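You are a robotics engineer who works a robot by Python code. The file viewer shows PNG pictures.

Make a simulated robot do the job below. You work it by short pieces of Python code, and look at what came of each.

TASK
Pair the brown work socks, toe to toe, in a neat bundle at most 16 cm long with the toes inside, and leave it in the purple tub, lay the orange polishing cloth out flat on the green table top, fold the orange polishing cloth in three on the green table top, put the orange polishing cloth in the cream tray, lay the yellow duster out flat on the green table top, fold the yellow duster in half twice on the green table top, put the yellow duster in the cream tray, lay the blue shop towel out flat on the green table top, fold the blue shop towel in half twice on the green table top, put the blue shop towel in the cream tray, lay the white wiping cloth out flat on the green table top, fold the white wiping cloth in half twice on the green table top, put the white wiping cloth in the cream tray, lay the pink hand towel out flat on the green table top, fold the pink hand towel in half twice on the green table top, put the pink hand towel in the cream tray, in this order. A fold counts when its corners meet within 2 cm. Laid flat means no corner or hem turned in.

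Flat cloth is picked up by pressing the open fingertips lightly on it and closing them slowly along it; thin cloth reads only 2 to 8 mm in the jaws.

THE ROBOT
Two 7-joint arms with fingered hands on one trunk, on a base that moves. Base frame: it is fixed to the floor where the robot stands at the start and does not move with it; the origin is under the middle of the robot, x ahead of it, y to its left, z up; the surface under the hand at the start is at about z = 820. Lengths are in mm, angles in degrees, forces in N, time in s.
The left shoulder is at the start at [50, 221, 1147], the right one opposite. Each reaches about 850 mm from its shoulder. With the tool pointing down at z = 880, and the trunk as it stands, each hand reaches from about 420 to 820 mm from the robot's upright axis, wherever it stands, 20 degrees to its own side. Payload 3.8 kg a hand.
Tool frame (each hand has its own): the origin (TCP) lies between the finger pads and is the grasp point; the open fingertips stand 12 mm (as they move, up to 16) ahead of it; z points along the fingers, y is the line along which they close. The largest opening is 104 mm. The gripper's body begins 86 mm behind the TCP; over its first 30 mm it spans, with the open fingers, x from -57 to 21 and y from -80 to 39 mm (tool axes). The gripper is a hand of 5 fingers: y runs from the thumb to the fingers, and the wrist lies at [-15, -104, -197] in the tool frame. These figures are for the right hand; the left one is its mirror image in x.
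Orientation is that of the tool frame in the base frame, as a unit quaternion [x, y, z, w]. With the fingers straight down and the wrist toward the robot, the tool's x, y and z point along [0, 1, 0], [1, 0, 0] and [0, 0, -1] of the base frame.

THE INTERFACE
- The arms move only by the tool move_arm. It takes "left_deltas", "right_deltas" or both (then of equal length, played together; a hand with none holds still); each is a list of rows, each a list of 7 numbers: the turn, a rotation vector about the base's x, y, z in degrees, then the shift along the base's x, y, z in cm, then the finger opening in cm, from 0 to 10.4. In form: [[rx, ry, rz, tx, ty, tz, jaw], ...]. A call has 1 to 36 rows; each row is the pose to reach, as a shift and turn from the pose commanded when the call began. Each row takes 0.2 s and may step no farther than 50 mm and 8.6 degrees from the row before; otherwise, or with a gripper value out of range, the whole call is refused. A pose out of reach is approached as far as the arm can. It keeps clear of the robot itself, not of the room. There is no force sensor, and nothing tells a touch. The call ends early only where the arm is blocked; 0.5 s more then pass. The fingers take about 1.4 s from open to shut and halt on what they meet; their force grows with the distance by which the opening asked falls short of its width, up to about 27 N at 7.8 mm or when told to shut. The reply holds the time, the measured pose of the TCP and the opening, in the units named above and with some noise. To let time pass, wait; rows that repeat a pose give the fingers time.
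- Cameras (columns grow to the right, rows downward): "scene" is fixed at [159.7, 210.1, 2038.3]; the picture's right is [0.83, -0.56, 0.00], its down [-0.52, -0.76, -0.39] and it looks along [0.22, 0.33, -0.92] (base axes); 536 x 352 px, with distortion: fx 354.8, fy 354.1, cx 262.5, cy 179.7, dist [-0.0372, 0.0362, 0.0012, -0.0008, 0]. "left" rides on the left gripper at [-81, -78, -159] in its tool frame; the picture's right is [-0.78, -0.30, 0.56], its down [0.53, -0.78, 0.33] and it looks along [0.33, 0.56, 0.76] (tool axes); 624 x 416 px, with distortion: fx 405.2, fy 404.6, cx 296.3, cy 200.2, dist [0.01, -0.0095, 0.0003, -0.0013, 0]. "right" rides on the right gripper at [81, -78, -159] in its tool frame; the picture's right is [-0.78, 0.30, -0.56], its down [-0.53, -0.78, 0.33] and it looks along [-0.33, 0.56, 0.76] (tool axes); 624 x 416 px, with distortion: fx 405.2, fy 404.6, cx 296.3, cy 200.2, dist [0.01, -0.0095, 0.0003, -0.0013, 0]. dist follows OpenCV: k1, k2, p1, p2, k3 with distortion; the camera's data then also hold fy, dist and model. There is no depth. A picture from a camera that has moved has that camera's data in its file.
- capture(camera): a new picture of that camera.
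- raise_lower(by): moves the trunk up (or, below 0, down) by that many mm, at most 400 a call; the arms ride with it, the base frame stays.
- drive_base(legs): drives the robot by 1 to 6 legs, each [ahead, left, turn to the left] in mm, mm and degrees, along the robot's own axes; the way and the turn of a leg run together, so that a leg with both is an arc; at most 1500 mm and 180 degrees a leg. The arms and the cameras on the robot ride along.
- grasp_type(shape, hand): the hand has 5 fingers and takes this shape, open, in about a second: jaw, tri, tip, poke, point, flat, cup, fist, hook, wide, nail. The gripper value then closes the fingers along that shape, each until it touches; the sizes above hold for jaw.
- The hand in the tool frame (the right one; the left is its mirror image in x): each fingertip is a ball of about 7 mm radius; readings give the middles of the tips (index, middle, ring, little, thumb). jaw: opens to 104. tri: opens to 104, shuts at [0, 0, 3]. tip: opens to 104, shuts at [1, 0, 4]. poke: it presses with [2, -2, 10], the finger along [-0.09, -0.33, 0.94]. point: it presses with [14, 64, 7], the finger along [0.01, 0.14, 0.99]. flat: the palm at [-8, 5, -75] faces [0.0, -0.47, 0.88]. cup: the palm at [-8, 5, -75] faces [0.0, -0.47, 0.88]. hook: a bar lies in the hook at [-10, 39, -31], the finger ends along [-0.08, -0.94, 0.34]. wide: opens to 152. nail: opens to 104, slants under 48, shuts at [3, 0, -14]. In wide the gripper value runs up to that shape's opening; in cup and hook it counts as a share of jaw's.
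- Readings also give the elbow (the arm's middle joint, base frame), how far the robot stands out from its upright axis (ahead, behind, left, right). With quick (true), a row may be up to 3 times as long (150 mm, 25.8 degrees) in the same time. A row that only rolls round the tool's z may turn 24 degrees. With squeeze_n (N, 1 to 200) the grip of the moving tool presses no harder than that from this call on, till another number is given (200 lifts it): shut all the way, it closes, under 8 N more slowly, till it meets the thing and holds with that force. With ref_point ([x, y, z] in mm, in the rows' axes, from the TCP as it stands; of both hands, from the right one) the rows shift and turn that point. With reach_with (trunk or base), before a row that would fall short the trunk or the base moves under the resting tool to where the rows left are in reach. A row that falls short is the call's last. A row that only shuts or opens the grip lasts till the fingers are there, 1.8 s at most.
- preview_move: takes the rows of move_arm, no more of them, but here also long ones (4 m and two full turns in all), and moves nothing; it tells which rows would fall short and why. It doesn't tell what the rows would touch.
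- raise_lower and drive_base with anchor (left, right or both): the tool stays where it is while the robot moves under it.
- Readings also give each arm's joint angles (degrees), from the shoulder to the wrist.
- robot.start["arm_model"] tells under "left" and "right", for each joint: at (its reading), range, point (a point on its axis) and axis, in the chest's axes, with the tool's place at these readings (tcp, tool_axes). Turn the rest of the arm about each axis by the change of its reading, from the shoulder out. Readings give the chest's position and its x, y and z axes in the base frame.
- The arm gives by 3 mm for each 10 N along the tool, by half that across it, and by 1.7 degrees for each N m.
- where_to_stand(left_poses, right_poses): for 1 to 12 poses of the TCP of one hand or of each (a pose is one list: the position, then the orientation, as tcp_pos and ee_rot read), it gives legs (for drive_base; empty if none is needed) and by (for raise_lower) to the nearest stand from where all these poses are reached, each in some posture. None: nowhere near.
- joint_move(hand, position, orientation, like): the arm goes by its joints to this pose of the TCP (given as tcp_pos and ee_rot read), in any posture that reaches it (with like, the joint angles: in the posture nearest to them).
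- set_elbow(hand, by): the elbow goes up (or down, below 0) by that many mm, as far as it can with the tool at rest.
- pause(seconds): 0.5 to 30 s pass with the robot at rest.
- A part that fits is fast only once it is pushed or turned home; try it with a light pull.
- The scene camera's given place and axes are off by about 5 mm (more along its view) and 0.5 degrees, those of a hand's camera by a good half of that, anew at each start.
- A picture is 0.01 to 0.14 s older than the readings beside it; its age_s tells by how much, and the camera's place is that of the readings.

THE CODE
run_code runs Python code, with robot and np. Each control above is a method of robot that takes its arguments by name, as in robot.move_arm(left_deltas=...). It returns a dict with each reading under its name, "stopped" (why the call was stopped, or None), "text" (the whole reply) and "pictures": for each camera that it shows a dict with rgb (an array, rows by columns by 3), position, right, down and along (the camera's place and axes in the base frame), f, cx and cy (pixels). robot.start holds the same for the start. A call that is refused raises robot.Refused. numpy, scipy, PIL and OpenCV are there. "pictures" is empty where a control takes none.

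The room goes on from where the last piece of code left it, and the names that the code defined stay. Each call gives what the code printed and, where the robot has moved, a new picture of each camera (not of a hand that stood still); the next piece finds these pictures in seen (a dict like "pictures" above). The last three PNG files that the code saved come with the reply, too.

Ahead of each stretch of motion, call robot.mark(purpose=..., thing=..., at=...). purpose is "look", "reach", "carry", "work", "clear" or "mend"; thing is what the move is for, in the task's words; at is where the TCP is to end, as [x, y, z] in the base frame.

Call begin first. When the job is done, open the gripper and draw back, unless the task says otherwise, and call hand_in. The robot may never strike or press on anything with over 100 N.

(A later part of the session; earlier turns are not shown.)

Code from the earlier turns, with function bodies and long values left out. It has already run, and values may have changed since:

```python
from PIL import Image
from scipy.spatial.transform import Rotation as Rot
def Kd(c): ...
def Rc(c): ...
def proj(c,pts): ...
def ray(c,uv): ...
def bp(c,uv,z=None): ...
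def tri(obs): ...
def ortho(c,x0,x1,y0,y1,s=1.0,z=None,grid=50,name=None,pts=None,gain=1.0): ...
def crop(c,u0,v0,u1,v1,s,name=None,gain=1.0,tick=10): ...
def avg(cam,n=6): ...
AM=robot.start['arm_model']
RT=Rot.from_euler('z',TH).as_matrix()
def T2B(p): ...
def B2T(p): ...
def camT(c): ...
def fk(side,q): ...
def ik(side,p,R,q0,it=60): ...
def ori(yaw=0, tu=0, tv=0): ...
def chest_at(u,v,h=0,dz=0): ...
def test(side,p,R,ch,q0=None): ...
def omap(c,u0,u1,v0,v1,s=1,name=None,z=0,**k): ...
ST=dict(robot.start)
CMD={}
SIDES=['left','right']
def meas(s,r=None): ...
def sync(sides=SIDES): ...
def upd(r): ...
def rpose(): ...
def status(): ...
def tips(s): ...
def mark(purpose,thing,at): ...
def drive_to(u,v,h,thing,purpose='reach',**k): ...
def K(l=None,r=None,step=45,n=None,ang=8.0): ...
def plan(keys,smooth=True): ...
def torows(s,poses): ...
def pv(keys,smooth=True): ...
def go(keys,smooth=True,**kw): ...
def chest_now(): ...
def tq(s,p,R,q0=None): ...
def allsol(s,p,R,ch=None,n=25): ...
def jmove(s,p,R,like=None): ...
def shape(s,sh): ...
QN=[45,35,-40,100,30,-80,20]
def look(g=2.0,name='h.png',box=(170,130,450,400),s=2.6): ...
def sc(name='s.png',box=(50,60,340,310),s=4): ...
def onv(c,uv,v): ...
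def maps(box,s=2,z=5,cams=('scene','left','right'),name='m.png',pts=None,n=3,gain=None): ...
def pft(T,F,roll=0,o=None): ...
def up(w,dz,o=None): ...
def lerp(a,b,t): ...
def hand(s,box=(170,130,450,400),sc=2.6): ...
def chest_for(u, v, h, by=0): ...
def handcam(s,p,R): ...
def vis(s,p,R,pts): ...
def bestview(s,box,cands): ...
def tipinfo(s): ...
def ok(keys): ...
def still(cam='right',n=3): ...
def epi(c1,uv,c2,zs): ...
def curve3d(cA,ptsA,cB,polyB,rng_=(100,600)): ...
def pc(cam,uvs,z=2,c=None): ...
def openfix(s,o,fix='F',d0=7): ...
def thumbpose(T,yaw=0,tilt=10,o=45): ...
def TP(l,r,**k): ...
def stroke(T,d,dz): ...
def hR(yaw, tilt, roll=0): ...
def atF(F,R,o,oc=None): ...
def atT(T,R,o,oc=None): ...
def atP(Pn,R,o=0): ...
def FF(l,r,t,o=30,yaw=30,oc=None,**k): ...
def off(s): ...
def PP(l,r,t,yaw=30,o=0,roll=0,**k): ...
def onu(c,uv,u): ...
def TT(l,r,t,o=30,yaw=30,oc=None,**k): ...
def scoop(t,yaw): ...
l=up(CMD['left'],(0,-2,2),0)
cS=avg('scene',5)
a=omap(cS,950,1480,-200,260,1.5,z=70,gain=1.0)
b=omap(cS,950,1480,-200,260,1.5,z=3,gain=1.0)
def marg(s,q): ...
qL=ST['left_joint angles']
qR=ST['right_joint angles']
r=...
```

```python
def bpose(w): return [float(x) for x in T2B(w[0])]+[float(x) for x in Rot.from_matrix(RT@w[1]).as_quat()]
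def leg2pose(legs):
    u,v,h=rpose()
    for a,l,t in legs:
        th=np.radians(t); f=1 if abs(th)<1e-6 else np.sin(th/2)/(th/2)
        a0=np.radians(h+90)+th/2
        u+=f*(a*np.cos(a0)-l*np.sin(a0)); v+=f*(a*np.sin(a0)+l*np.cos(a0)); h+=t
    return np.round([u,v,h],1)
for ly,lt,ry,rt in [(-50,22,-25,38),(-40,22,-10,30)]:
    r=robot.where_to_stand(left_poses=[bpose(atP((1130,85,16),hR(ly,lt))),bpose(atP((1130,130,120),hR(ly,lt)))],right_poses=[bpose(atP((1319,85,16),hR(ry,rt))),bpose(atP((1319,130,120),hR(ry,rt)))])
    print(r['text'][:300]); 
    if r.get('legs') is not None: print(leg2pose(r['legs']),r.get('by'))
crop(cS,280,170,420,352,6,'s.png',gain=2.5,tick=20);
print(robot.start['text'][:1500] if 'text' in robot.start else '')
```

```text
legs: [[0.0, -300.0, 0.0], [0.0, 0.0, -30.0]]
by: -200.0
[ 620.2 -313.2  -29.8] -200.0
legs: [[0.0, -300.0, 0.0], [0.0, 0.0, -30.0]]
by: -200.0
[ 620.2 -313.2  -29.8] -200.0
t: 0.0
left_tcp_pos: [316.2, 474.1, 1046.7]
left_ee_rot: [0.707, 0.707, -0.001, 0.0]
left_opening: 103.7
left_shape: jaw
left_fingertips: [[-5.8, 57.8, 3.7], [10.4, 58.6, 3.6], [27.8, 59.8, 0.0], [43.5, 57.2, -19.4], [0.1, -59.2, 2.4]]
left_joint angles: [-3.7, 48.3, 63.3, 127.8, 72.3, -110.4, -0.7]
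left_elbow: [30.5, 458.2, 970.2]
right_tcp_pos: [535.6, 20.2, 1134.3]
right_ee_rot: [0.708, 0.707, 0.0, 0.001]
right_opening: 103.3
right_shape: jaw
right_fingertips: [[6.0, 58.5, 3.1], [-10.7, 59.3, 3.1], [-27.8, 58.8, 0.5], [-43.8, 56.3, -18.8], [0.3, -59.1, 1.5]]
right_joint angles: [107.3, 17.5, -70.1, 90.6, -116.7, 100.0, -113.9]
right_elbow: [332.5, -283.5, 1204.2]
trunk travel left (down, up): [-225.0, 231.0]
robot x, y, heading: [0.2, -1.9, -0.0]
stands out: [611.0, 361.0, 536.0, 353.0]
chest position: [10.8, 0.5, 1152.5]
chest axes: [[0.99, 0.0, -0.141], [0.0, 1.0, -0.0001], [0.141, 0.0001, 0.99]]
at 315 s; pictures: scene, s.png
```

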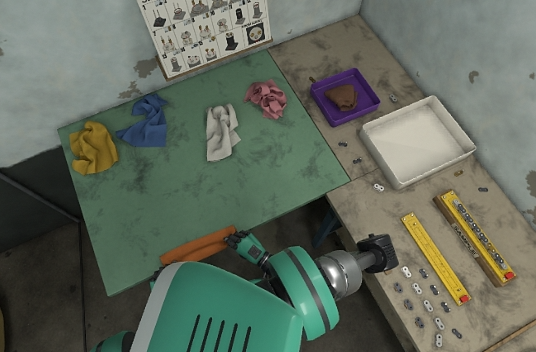

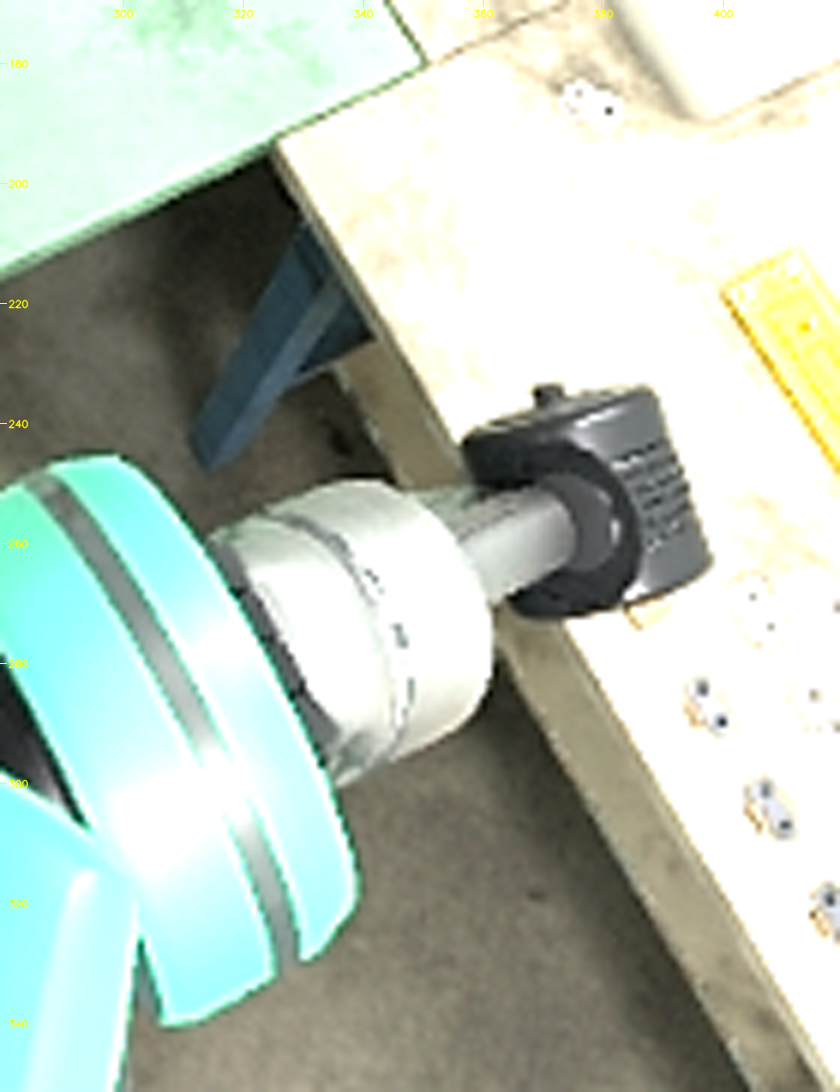

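```python
c=camT(cS); print('cam',c['position'].round())
print('foot',bp(c,[(311,243),(314.5,247.5),(317,245)],-820).round())
for z in [-720,-670,-620,-570,-520,-470]:
    print(z+820,bp(c,[(335,232),(363,279),(404,351),(327,235)],z)[:,:2].round().tolist())
print('bench edge',bp(c,[(326,193),(374,275),(419,343)],0).round())
s0=robot.start['pictures']['scene']; crop(s0,100,150,440,352,4,'s0.png',gain=1.8,tick=20)
print(B2T([0,0,0]))
Image.fromarray(np.hstack([crop(robot.start['pictures'][k],0,0,624,416,1.2,gain=2.0,tick=0) for k in SIDES])).save('h0.png')
```

```text
cam [ 408. -312. 1218.]
foot [[ 869.  -16. -820.]
 [ 874.  -48. -820.]
 [ 894.  -41. -820.]]
100 [[997.0, -35.0], [1000.0, -323.0], [995.0, -710.0], [948.0, -30.0]]
150 [[982.0, -42.0], [985.0, -323.0], [980.0, -699.0], [934.0, -38.0]]
200 [[967.0, -50.0], [969.0, -323.0], [965.0, -689.0], [920.0, -45.0]]
250 [[952.0, -57.0], [954.0, -322.0], [950.0, -679.0], [906.0, -52.0]]
300 [[936.0, -64.0], [939.0, -322.0], [935.0, -669.0], [893.0, -59.0]]
350 [[921.0, -71.0], [924.0, -322.0], [920.0, -658.0], [879.0, -67.0]]
bench edge [[ 824.    3.    0.]
 [ 820. -325.    0.]
 [ 833. -564.    0.]]
[ 278.64062783 -542.02250924 -820.        ]
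at 315 s; pictures: s0.png, h0.png
```

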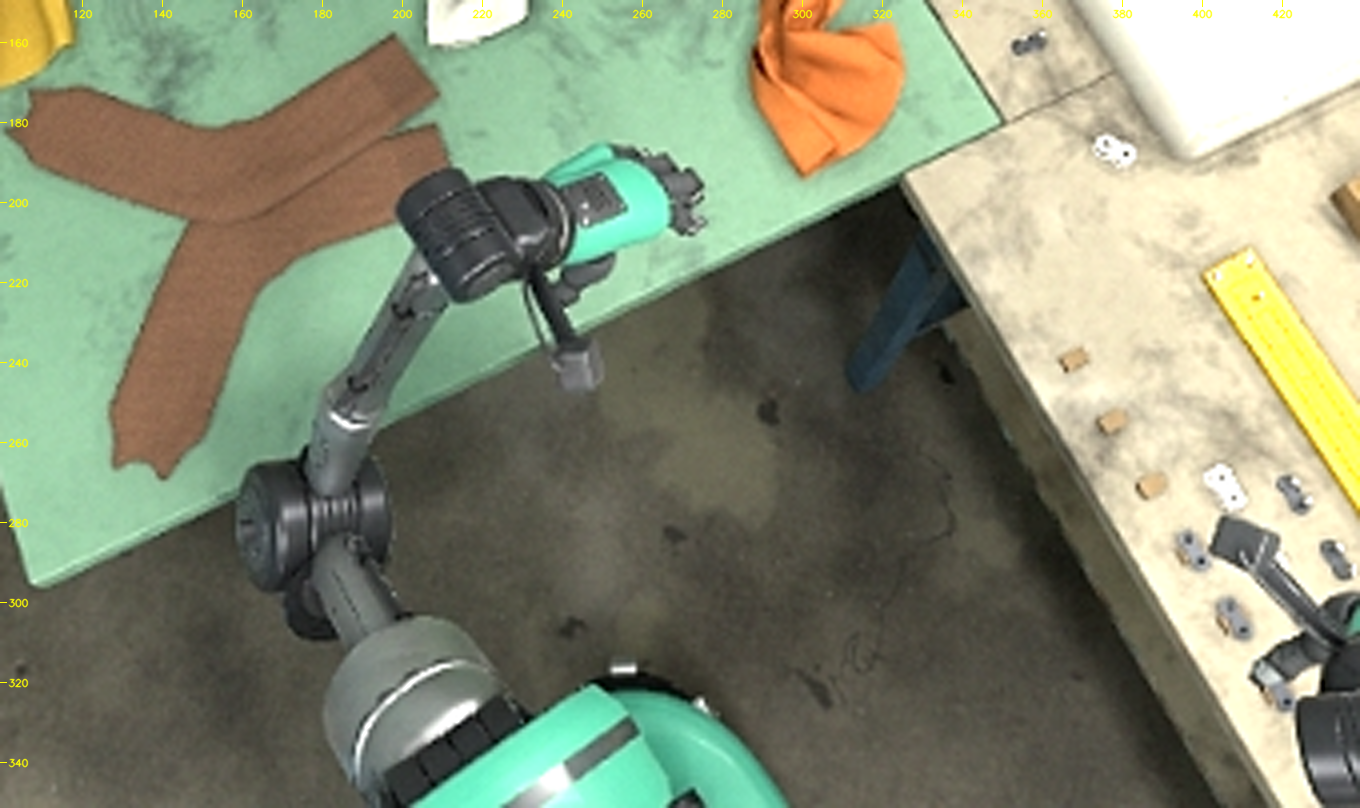

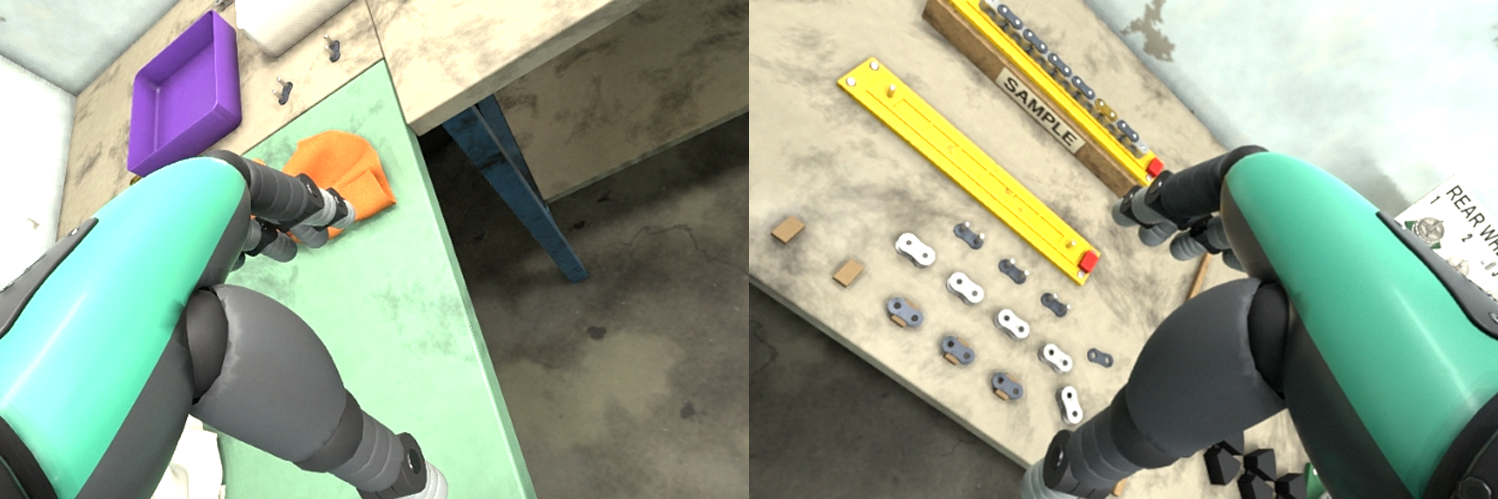

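```python
def tp(w,u,v,h):
    # pose given in the robot's frame (right, ahead, z; yaw from the heading) -> table frame
    Rz=Rot.from_euler('z',h,degrees=True).as_matrix()
    return (Rz@np.array(w[0],float)+[u,v,0],Rz@w[1],w[2])
def chain(s,ws,ch,q0,n=4):
    q=np.array(q0,float); out=[]
    from scipy.spatial.transform import Slerp
    for a,b in zip(ws[:-1],ws[1:]):
        sl=Slerp([0,1],Rot.from_matrix([a[1],b[1]]))
        for t in np.linspace(0,1,n+1)[1:]:
            r=test(s,lerp(a[0],b[0],t),sl(t).as_matrix(),ch,q); q=r[0]
        out.append((r[0].astype(int).tolist(),float(r[1]),float(r[2]),r[3].astype(int).tolist(),int(marg(s,q))))
    return out
for (u,v,h,by) in [(545,-265,-50,-50),(555,-262,-54,-50),(550,-262,-52,-70)]:
    ch=chest_for(u,v,h,by); print((u,v,h,by))
    L=[tp(atP((-95,520,160),hR(-15,35)),u,v,h),atP((1135,140,150),hR(-45,28)),atP((1135,135,80),hR(-42,22)),atP((1135,82,28),hR(-42,22))]
    Rr=[tp(atP((95,520,160),hR(20,40)),u,v,h),atP((1324,138,150),hR(-26,40)),atP((1324,133,80),hR(-26,38)),atP((1324,80,22),hR(-24,36))]
    for s,ws,q0 in [('left',L,qL),('right',Rr,qR)]:
        for x in chain(s,[ws[0]]+ws,ch,q0): print('  ',s,x)
```

```text
(545, -265, -50, -50)
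   left ([59, 57, -50, 139, 17, -67, 61], 0.0, 0.0, [415, 216, 168], 5)
   left ([88, 2, -71, 69, 11, -76, 69], 0.0, 0.0, [684, 116, 218], 25)
   left ([87, -1, -77, 61, 15, -74, 74], 0.0, 0.0, [691, 102, 210], 22)
   left ([80, -6, -78, 60, 8, -75, 79], 0.0, 0.0, [698, 74, 180], 17)
   right ([49, 60, -44, 140, 13, -56, 59], 0.0, 0.0, [983, -501, 158], 4)
   right ([85, 19, -45, 32, 93, -27, -45], 0.0, 0.0, [997, -272, 219], 30)
   right ([80, 11, -20, 23, 81, -31, -61], 0.0, 0.0, [980, -250, 197], 21)
   right ([68, 16, -12, 34, 78, -36, -64], 0.0, 0.0, [977, -286, 146], 32)
(555, -262, -54, -50)
   left ([59, 57, -50, 139, 17, -67, 61], 0.0, 0.0, [459, 227, 168], 5)
   left ([85, 9, -68, 78, 9, -80, 69], 0.0, 0.0, [695, 138, 204], 32)
   left ([84, 7, -74, 72, 13, -79, 74], 0.0, 0.0, [700, 127, 195], 30)
   left ([77, 2, -75, 70, 5, -81, 79], 0.0, 0.0, [708, 98, 164], 25)
   right ([49, 60, -44, 140, 13, -56, 59], 0.0, 0.0, [975, -528, 158], 4)
   right ([87, 12, -44, 26, 94, -28, -50], 0.0, 0.0, [992, -266, 228], 24)
   right ([86, 3, -15, 11, 83, -30, -72], 0.9, 0.2, [977, -241, 227], 9)
   right ([71, 11, -15, 30, 79, -35, -66], 0.0, 0.0, [978, -286, 156], 28)
(550, -262, -52, -70)
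   left ([66, 58, -51, 140, 21, -69, 62], 0.0, 0.0, [444, 234, 165], 4)
   left ([92, 7, -72, 75, 15, -80, 70], 0.0, 0.0, [693, 139, 211], 30)
   left ([89, 4, -77, 69, 17, -79, 75], 0.0, 0.0, [700, 127, 197], 27)
   left ([83, -1, -78, 69, 10, -81, 80], 0.0, 0.0, [708, 99, 165], 22)
   right ([53, 60, -42, 142, 17, -59, 58], 0.0, 0.0, [989, -508, 145], 2)
   right ([87, 19, -48, 37, 89, -28, -38], 0.0, 0.0, [1007, -280, 202], 35)
   right ([80, 13, -29, 32, 79, -30, -49], 0.0, 0.0, [991, -265, 168], 30)
   right ([69, 18, -20, 41, 78, -36, -55], 0.0, 0.0, [986, -301, 122], 39)
at 315 s; pictures: none, as the robot has not moved
```

```python
ks=[PP((230,0,35),(420,0,35),56,yaw=27,step=14),PP((230,35,85),(420,35,87),50,yaw=25,step=22),PP((230,130,140),(420,130,143),42,yaw=22,step=35),PP((230,235,165),(420,235,168),36,yaw=20,step=35)]
if ok(ks):
    mark('carry','orange polishing cloth',(420,235,168)); go(ks)
    status(); look(box=(60,100,560,416),s=1.6); c=sc()
```

```text
t 319.4 robot uvh [ 320.2 -314.5    0.2] chest [ 317. -324.  415.] pitch 3.5 out [567.0, 355.0, 508.0, 523.0]
left [230.7 235.6 168.2] err [1.4 2.5 0.4] 0.2 open 5.6 tip q [ 45.  52. -62. 118.  -3. -42.  67.] elb [-118. -138.  269.]
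right [423.8 234.2 168.5] err [ 3.1  1.1 -2.3] 0.5 open 2.9 tip q [ 42.  56. -59. 119.  -2. -39.  67.] elb [ 764. -156.  274.]
at 320 s; pictures: scene, right, left, h.png, s.png
```

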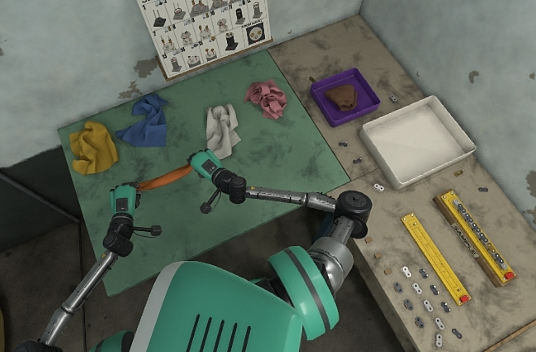

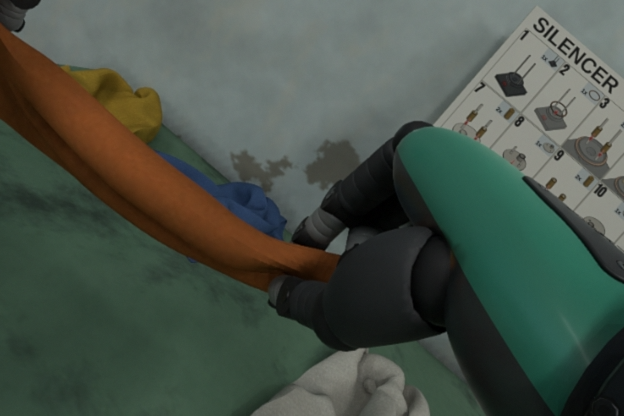

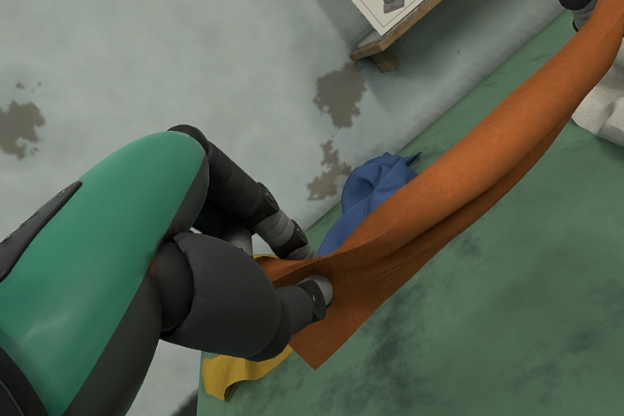

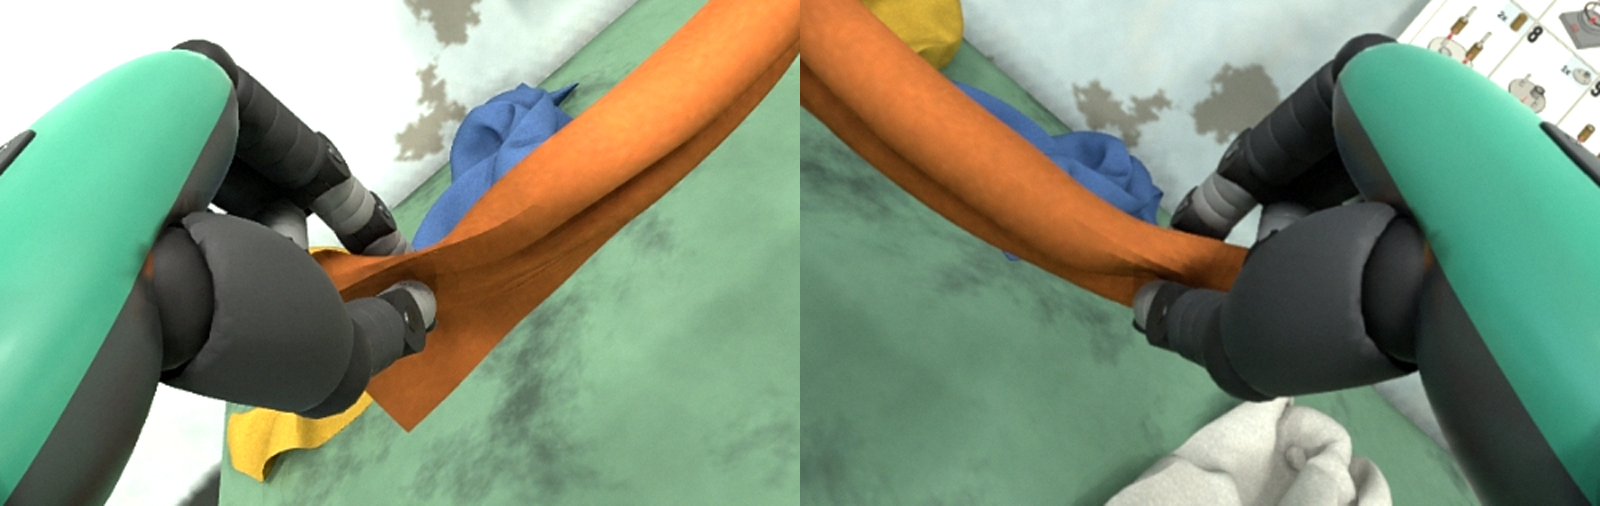

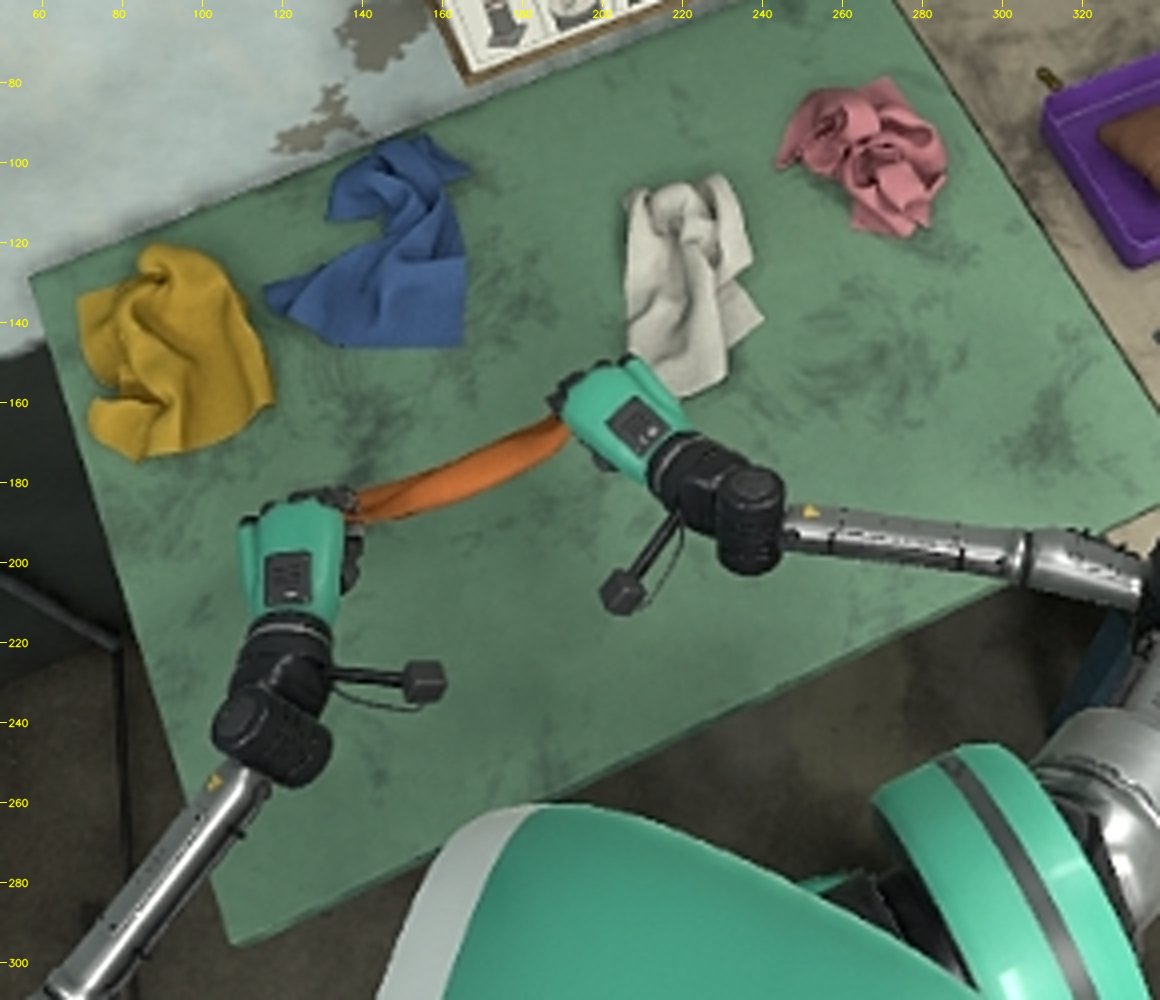

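```python
r=drive_to(548,-263,-51,'orange polishing cloth',purpose='carry'); print(r['text'][:120]); status()
r=upd(robot.raise_lower(by=-145,anchor='both')); sync(); status()
look(box=(0,0,624,416),s=1.3); cS=sc(box=(180,40,500,330),s=3)
```

```text
t: 322.4
left_tcp_pos: [729.1, 592.0, 987.8]
left_ee_rot: [0.609, 0.73, 0.238, 0.2]
left_opening: 5.6
left_shape: tip
le
t 322.4 robot uvh [ 546.5 -263.8  -51.8] chest [ 534. -269.  415.] pitch 3.5 out [567.0, 341.0, 509.0, 522.0]
left [920.1 144.  167.8] err [0. 0. 0.] 0.0 open 5.6 tip q [ 45.  52. -62. 118.  -3. -42.  67.] elb [411. 185. 272.]
right [1038.3   -7.3  167.9] err [0. 0. 0.] 0.0 open 2.2 tip q [ 42.  56. -59. 119.  -2. -39.  67.] elb [ 944. -519.  278.]
t 325.3 robot uvh [ 546.4 -263.9  -51.8] chest [ 572. -239.  264.] pitch 13.1 out [567.0, 341.0, 523.0, 542.0]
left [920.4 144.1 169. ] err [0. 0. 0.] 0.0 open 5.6 tip q [ 68.  57. -52. 135.  25. -61.  57.] elb [446. 236. 168.]
right [1038.7   -8.   169.3] err [0. 0. 0.] 0.0 open 2.2 tip q [ 66.  62. -49. 136.  27. -56.  56.] elb [ 999. -499.  180.]
at 326 s; pictures: scene, right, left, h.png, s.png
```

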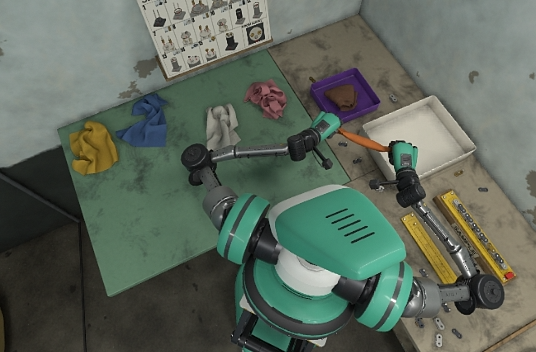

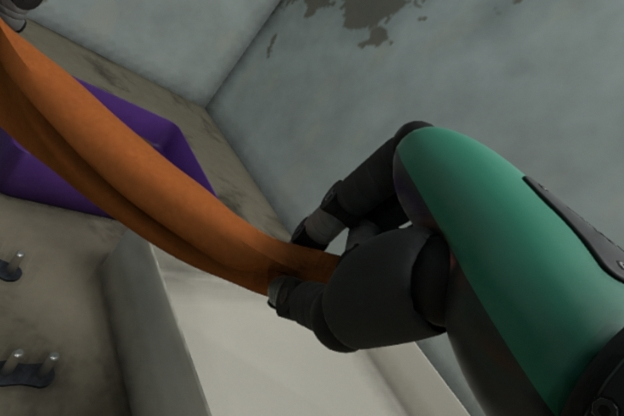

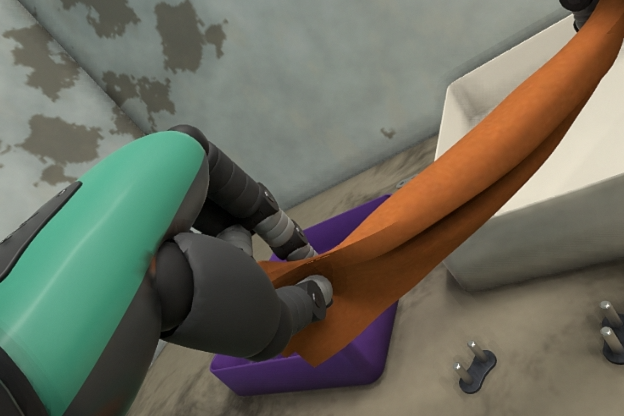

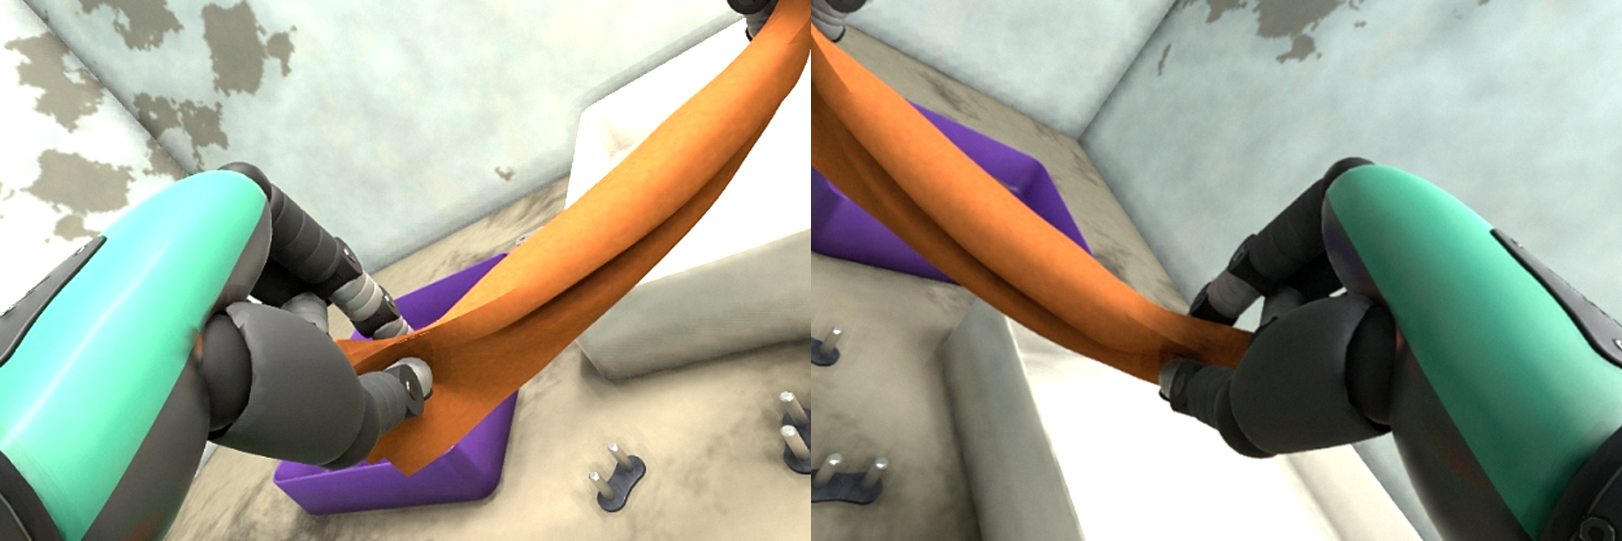

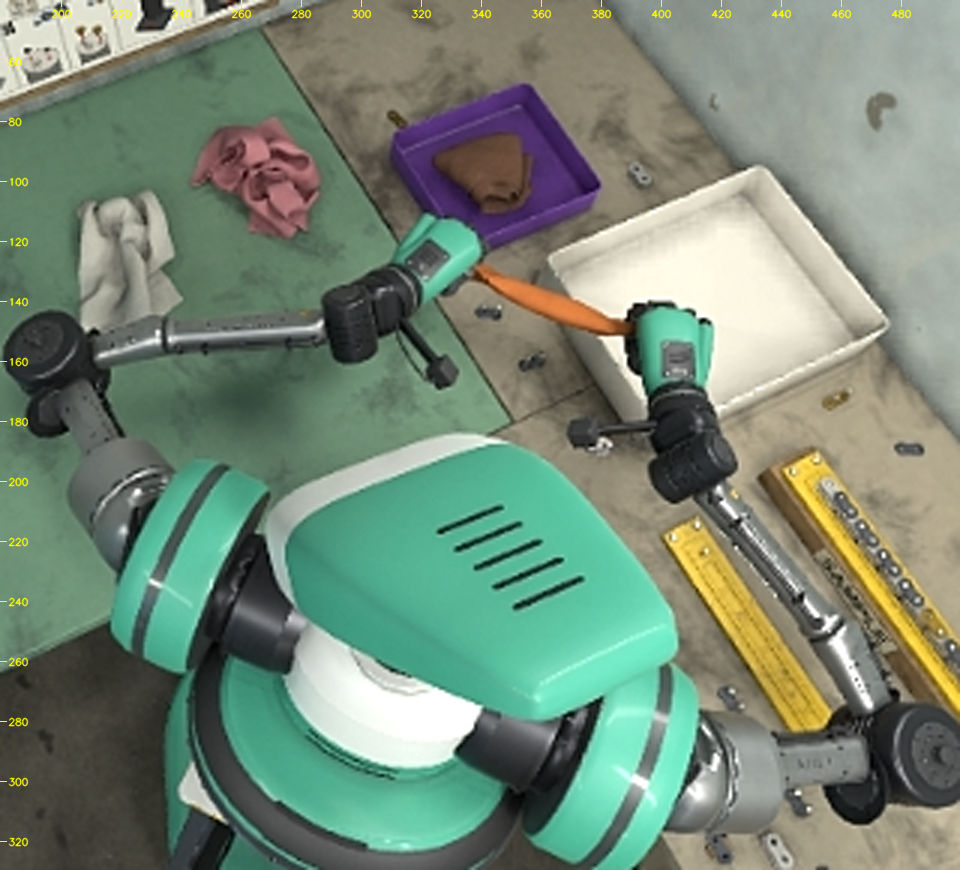

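```python
def P2(l,r,lo,ro,o=0,**k): return K(l=atP(l,hR(*lo),o),r=atP(r,hR(*ro),o),**k)
ks=[P2((1030,135,172),(1195,42,172),(-58,32),(-29,38),step=35),P2((1115,128,165),(1302,108,165),(-47,27),(-26,39),step=30),P2((1134,126,135),(1324,124,135),(-43,24),(-25,39),step=18),P2((1134,126,100),(1324,124,100),(-42,22),(-25,38),step=18)]
ks2=[P2((1134,118,66),(1324,116,66),(-42,22),(-25,38),step=12),P2((1134,98,42),(1324,96,40),(-42,22),(-24,38),step=12),P2((1134,74,26),(1324,72,20),(-42,24),(-24,38),step=12)]
if ok(ks+ks2):
    mark('carry','orange polishing cloth',(1324,72,22)); go(ks)
    status(); look(box=(0,0,624,416),s=1.3); cS=sc(box=(320,70,500,230),s=6)
```

```text
t 329.9 robot uvh [ 546.4 -263.9  -51.8] chest [ 572. -239.  264.] pitch 13.2 out [871.0, 341.0, 333.0, 382.0]
left [1133.   123.8  101.4] err [-0.1 -1.2 -1.8] 0.3 open 5.6 tip q [ 85.  -0. -65.  69.   8. -83.  68.] elb [702. 108. 175.]
right [1323.   120.2  102.4] err [-0.1 -1.9 -0.3] 0.2 open 0.9 tip q [ 84.  22. -49.  39.  94. -27. -43.] elb [1006. -292.  182.]
at 330 s; pictures: scene, right, left, h.png, s.png
```

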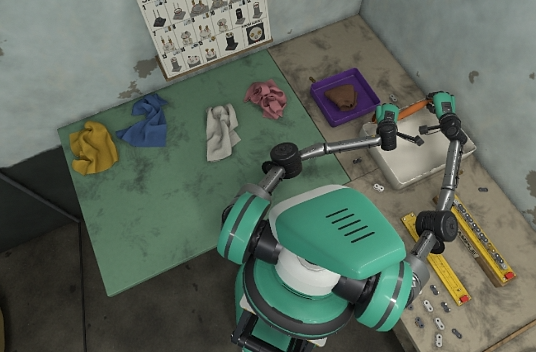

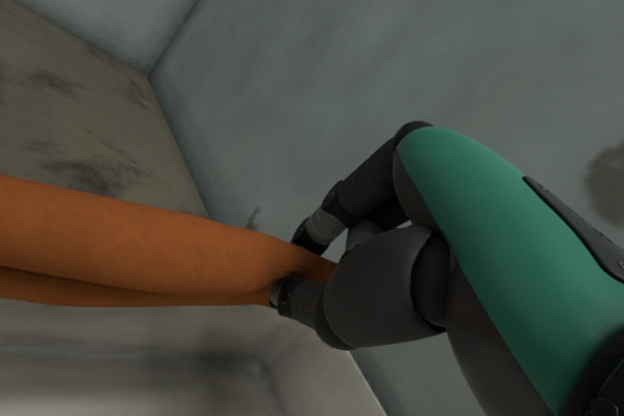

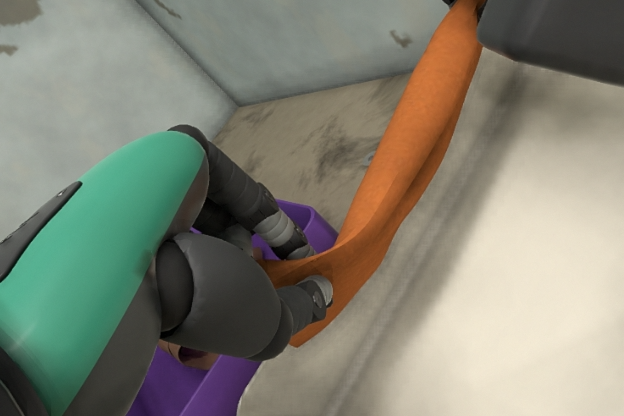

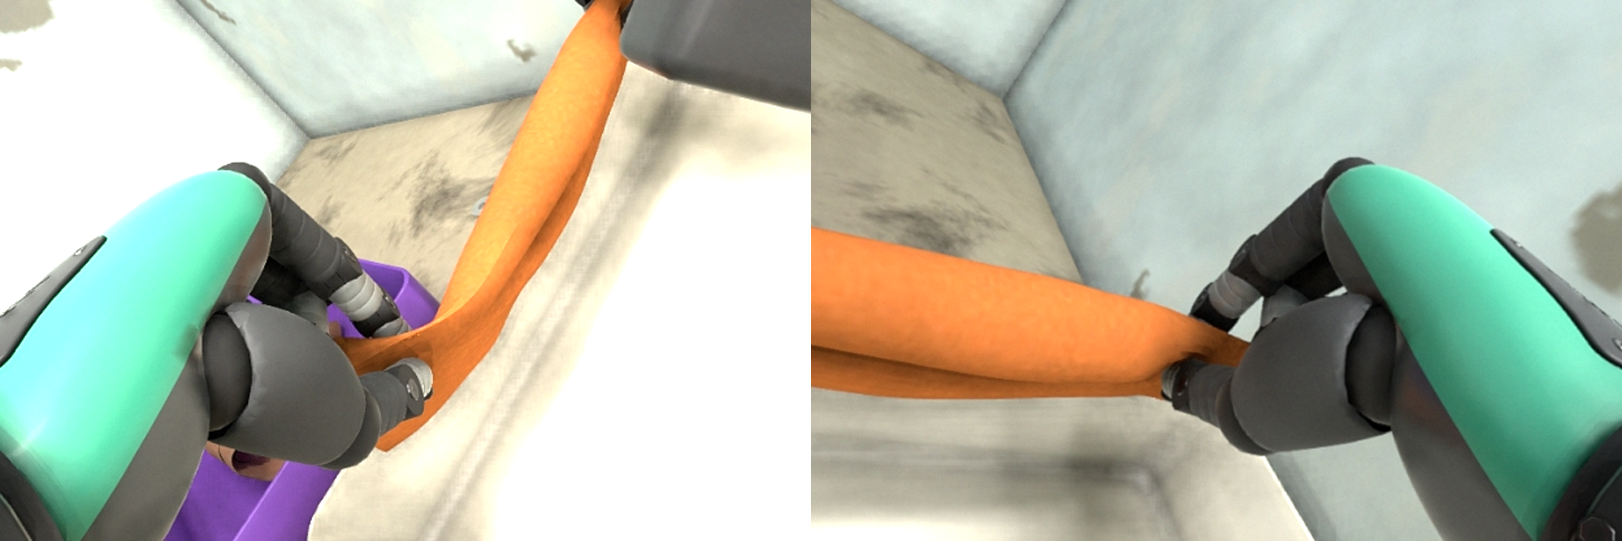

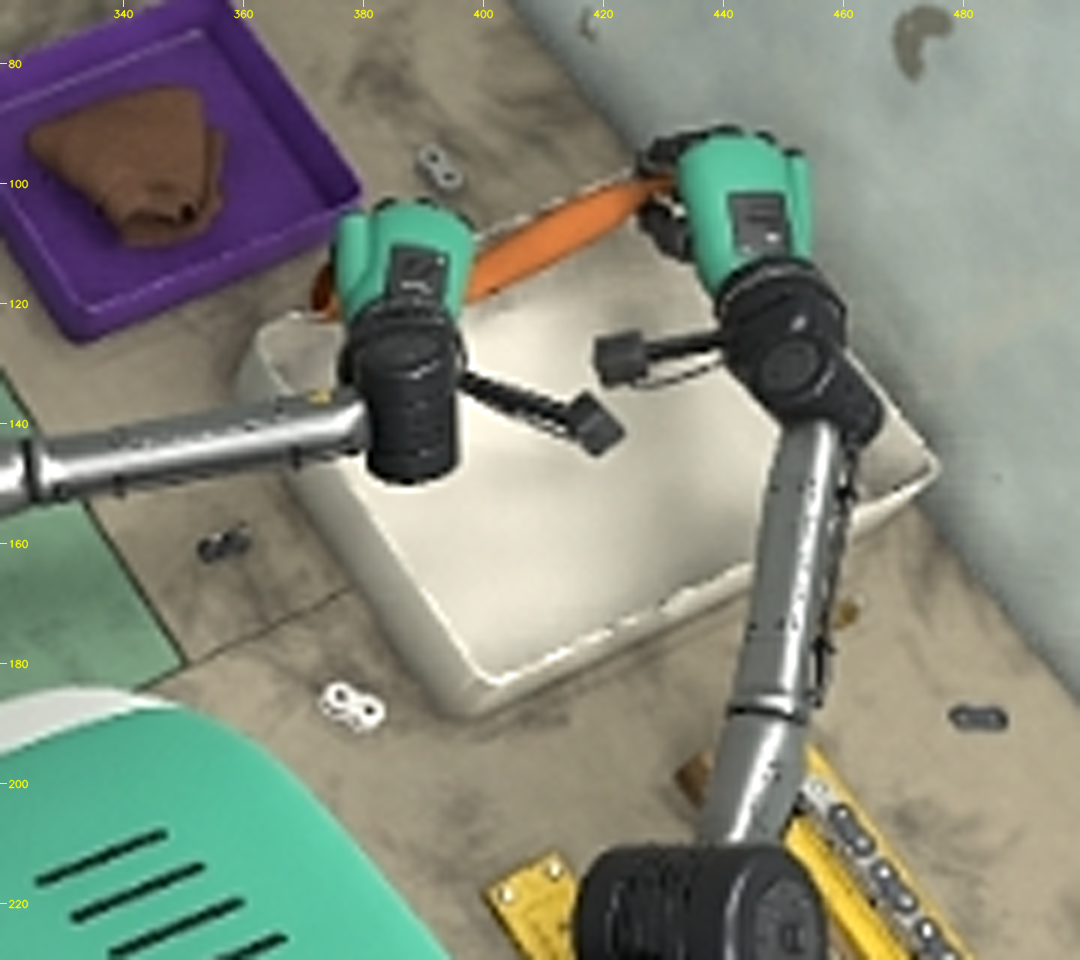

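```python
ks=[P2((1134,104,97),(1324,104,97),(-42,21),(-25,37),step=10),P2((1134,96,78),(1324,97,76),(-41,20),(-25,36),step=10),P2((1134,92,56),(1324,93,54),(-40,20),(-24,36),step=10)]
if ok(ks):
    go(ks)
    status(); look(g=1.2,box=(0,0,624,416),s=1.3); cS=sc(box=(320,70,500,230),s=6)
```

```text
t 332.2 robot uvh [ 546.4 -263.9  -51.8] chest [ 571. -239.  265.] pitch 13.2 out [854.0, 341.0, 333.0, 399.0]
left [1133.6   89.8   58.3] err [ 0.3 -1.3 -0.9] 0.2 open 5.6 tip q [ 91.  -2. -81.  66.  19. -82.  80.] elb [716. 102. 195.]
right [1323.6   90.2   57. ] err [ 0.4 -1.   0.2] 0.3 open 0.9 tip q [ 78.  26. -46.  43.  97. -28. -48.] elb [1004. -315.  160.]
at 332 s; pictures: scene, right, left, h.png, s.png
```

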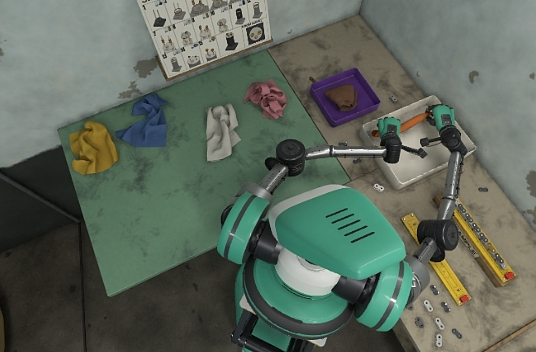

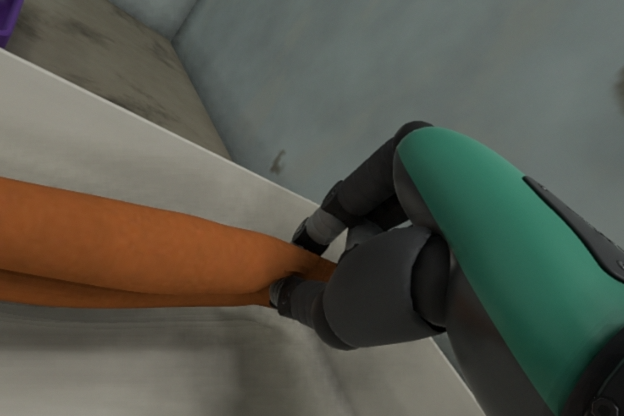

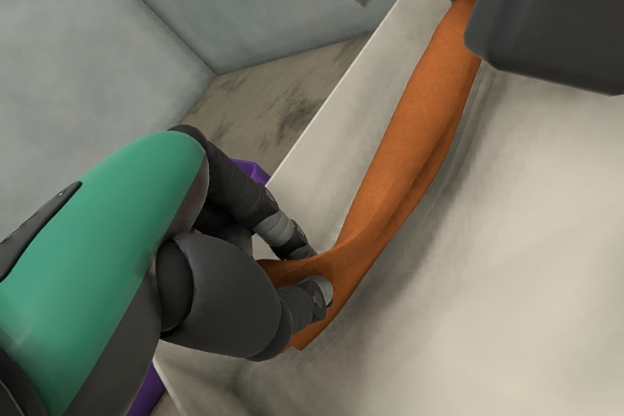

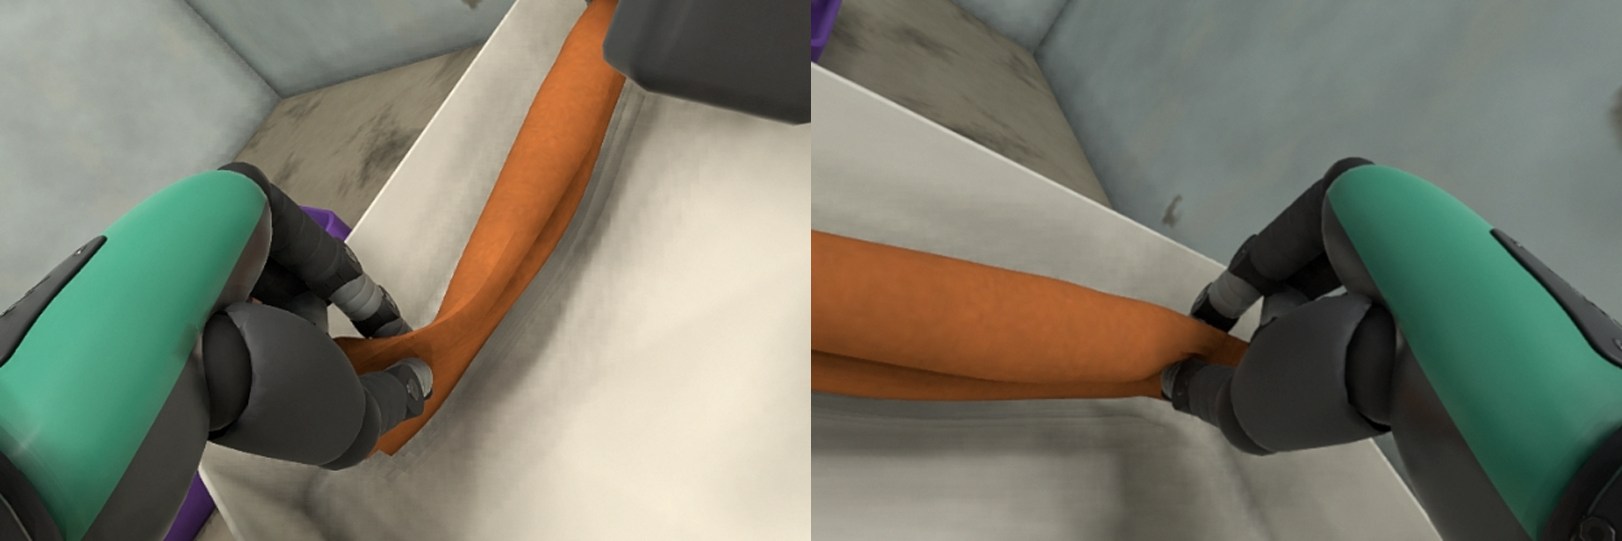

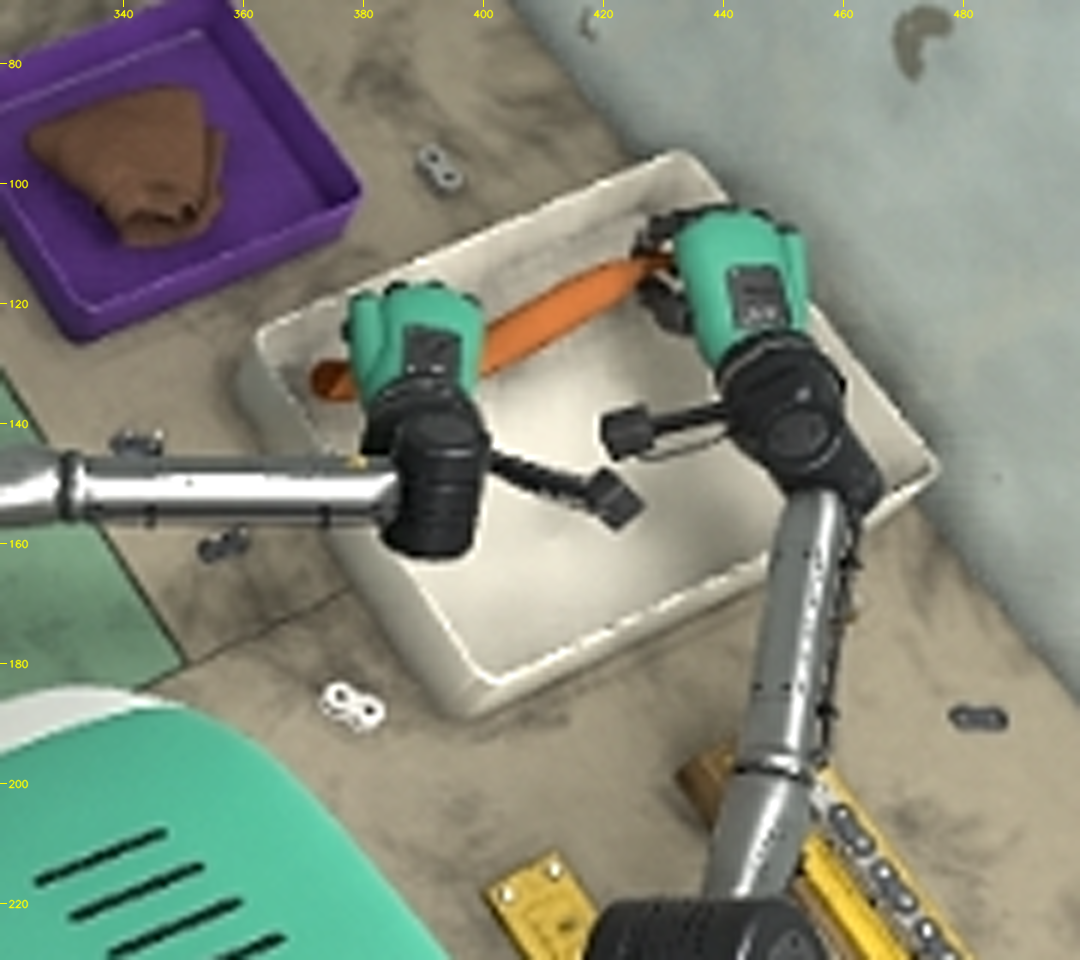

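```python
print(tips('right').round(),tips('left').round())
ks=[P2((1137,80,41),(1327,81,40),(-39,22),(-22,38),step=8),P2((1140,62,27),(1330,63,26),(-38,24),(-20,40),step=8),P2((1141,52,22),(1331,53,21),(-37,25),(-19,41),step=8)]
if ok(ks):
    go(ks)
    status(); look(g=1.2,box=(0,0,624,416),s=1.3); cS=sc(box=(320,70,500,230),s=6)
```

```text
[[1327.   99.   59.]
 [1318.   55.   99.]
 [1330.   43.  104.]
 [1337.   34.  108.]
 [1323.   84.   49.]] [[1140.   95.   57.]
 [1114.   77.  113.]
 [1098.   86.  118.]
 [1086.   90.  122.]
 [1130.   83.   54.]]
t 335.1 robot uvh [ 546.3 -263.9  -51.8] chest [ 571. -238.  264.] pitch 13.0 out [833.0, 342.0, 333.0, 427.0]
left [1141.2   50.4   23.7] err [ 1.1 -0.4 -1.4] 0.3 open 5.4 tip q [ 90. -10. -89.  60.  15. -84.  91.] elb [732.  69. 191.]
right [1328.2   52.7   30.5] err [-2.   1.8  6.9] 0.6 open 0.9 tip q [ 71.  25. -31.  38. 111. -37. -75.] elb [ 998. -325.  134.]
at 335 s; pictures: scene, right, left, h.png, s.png
```

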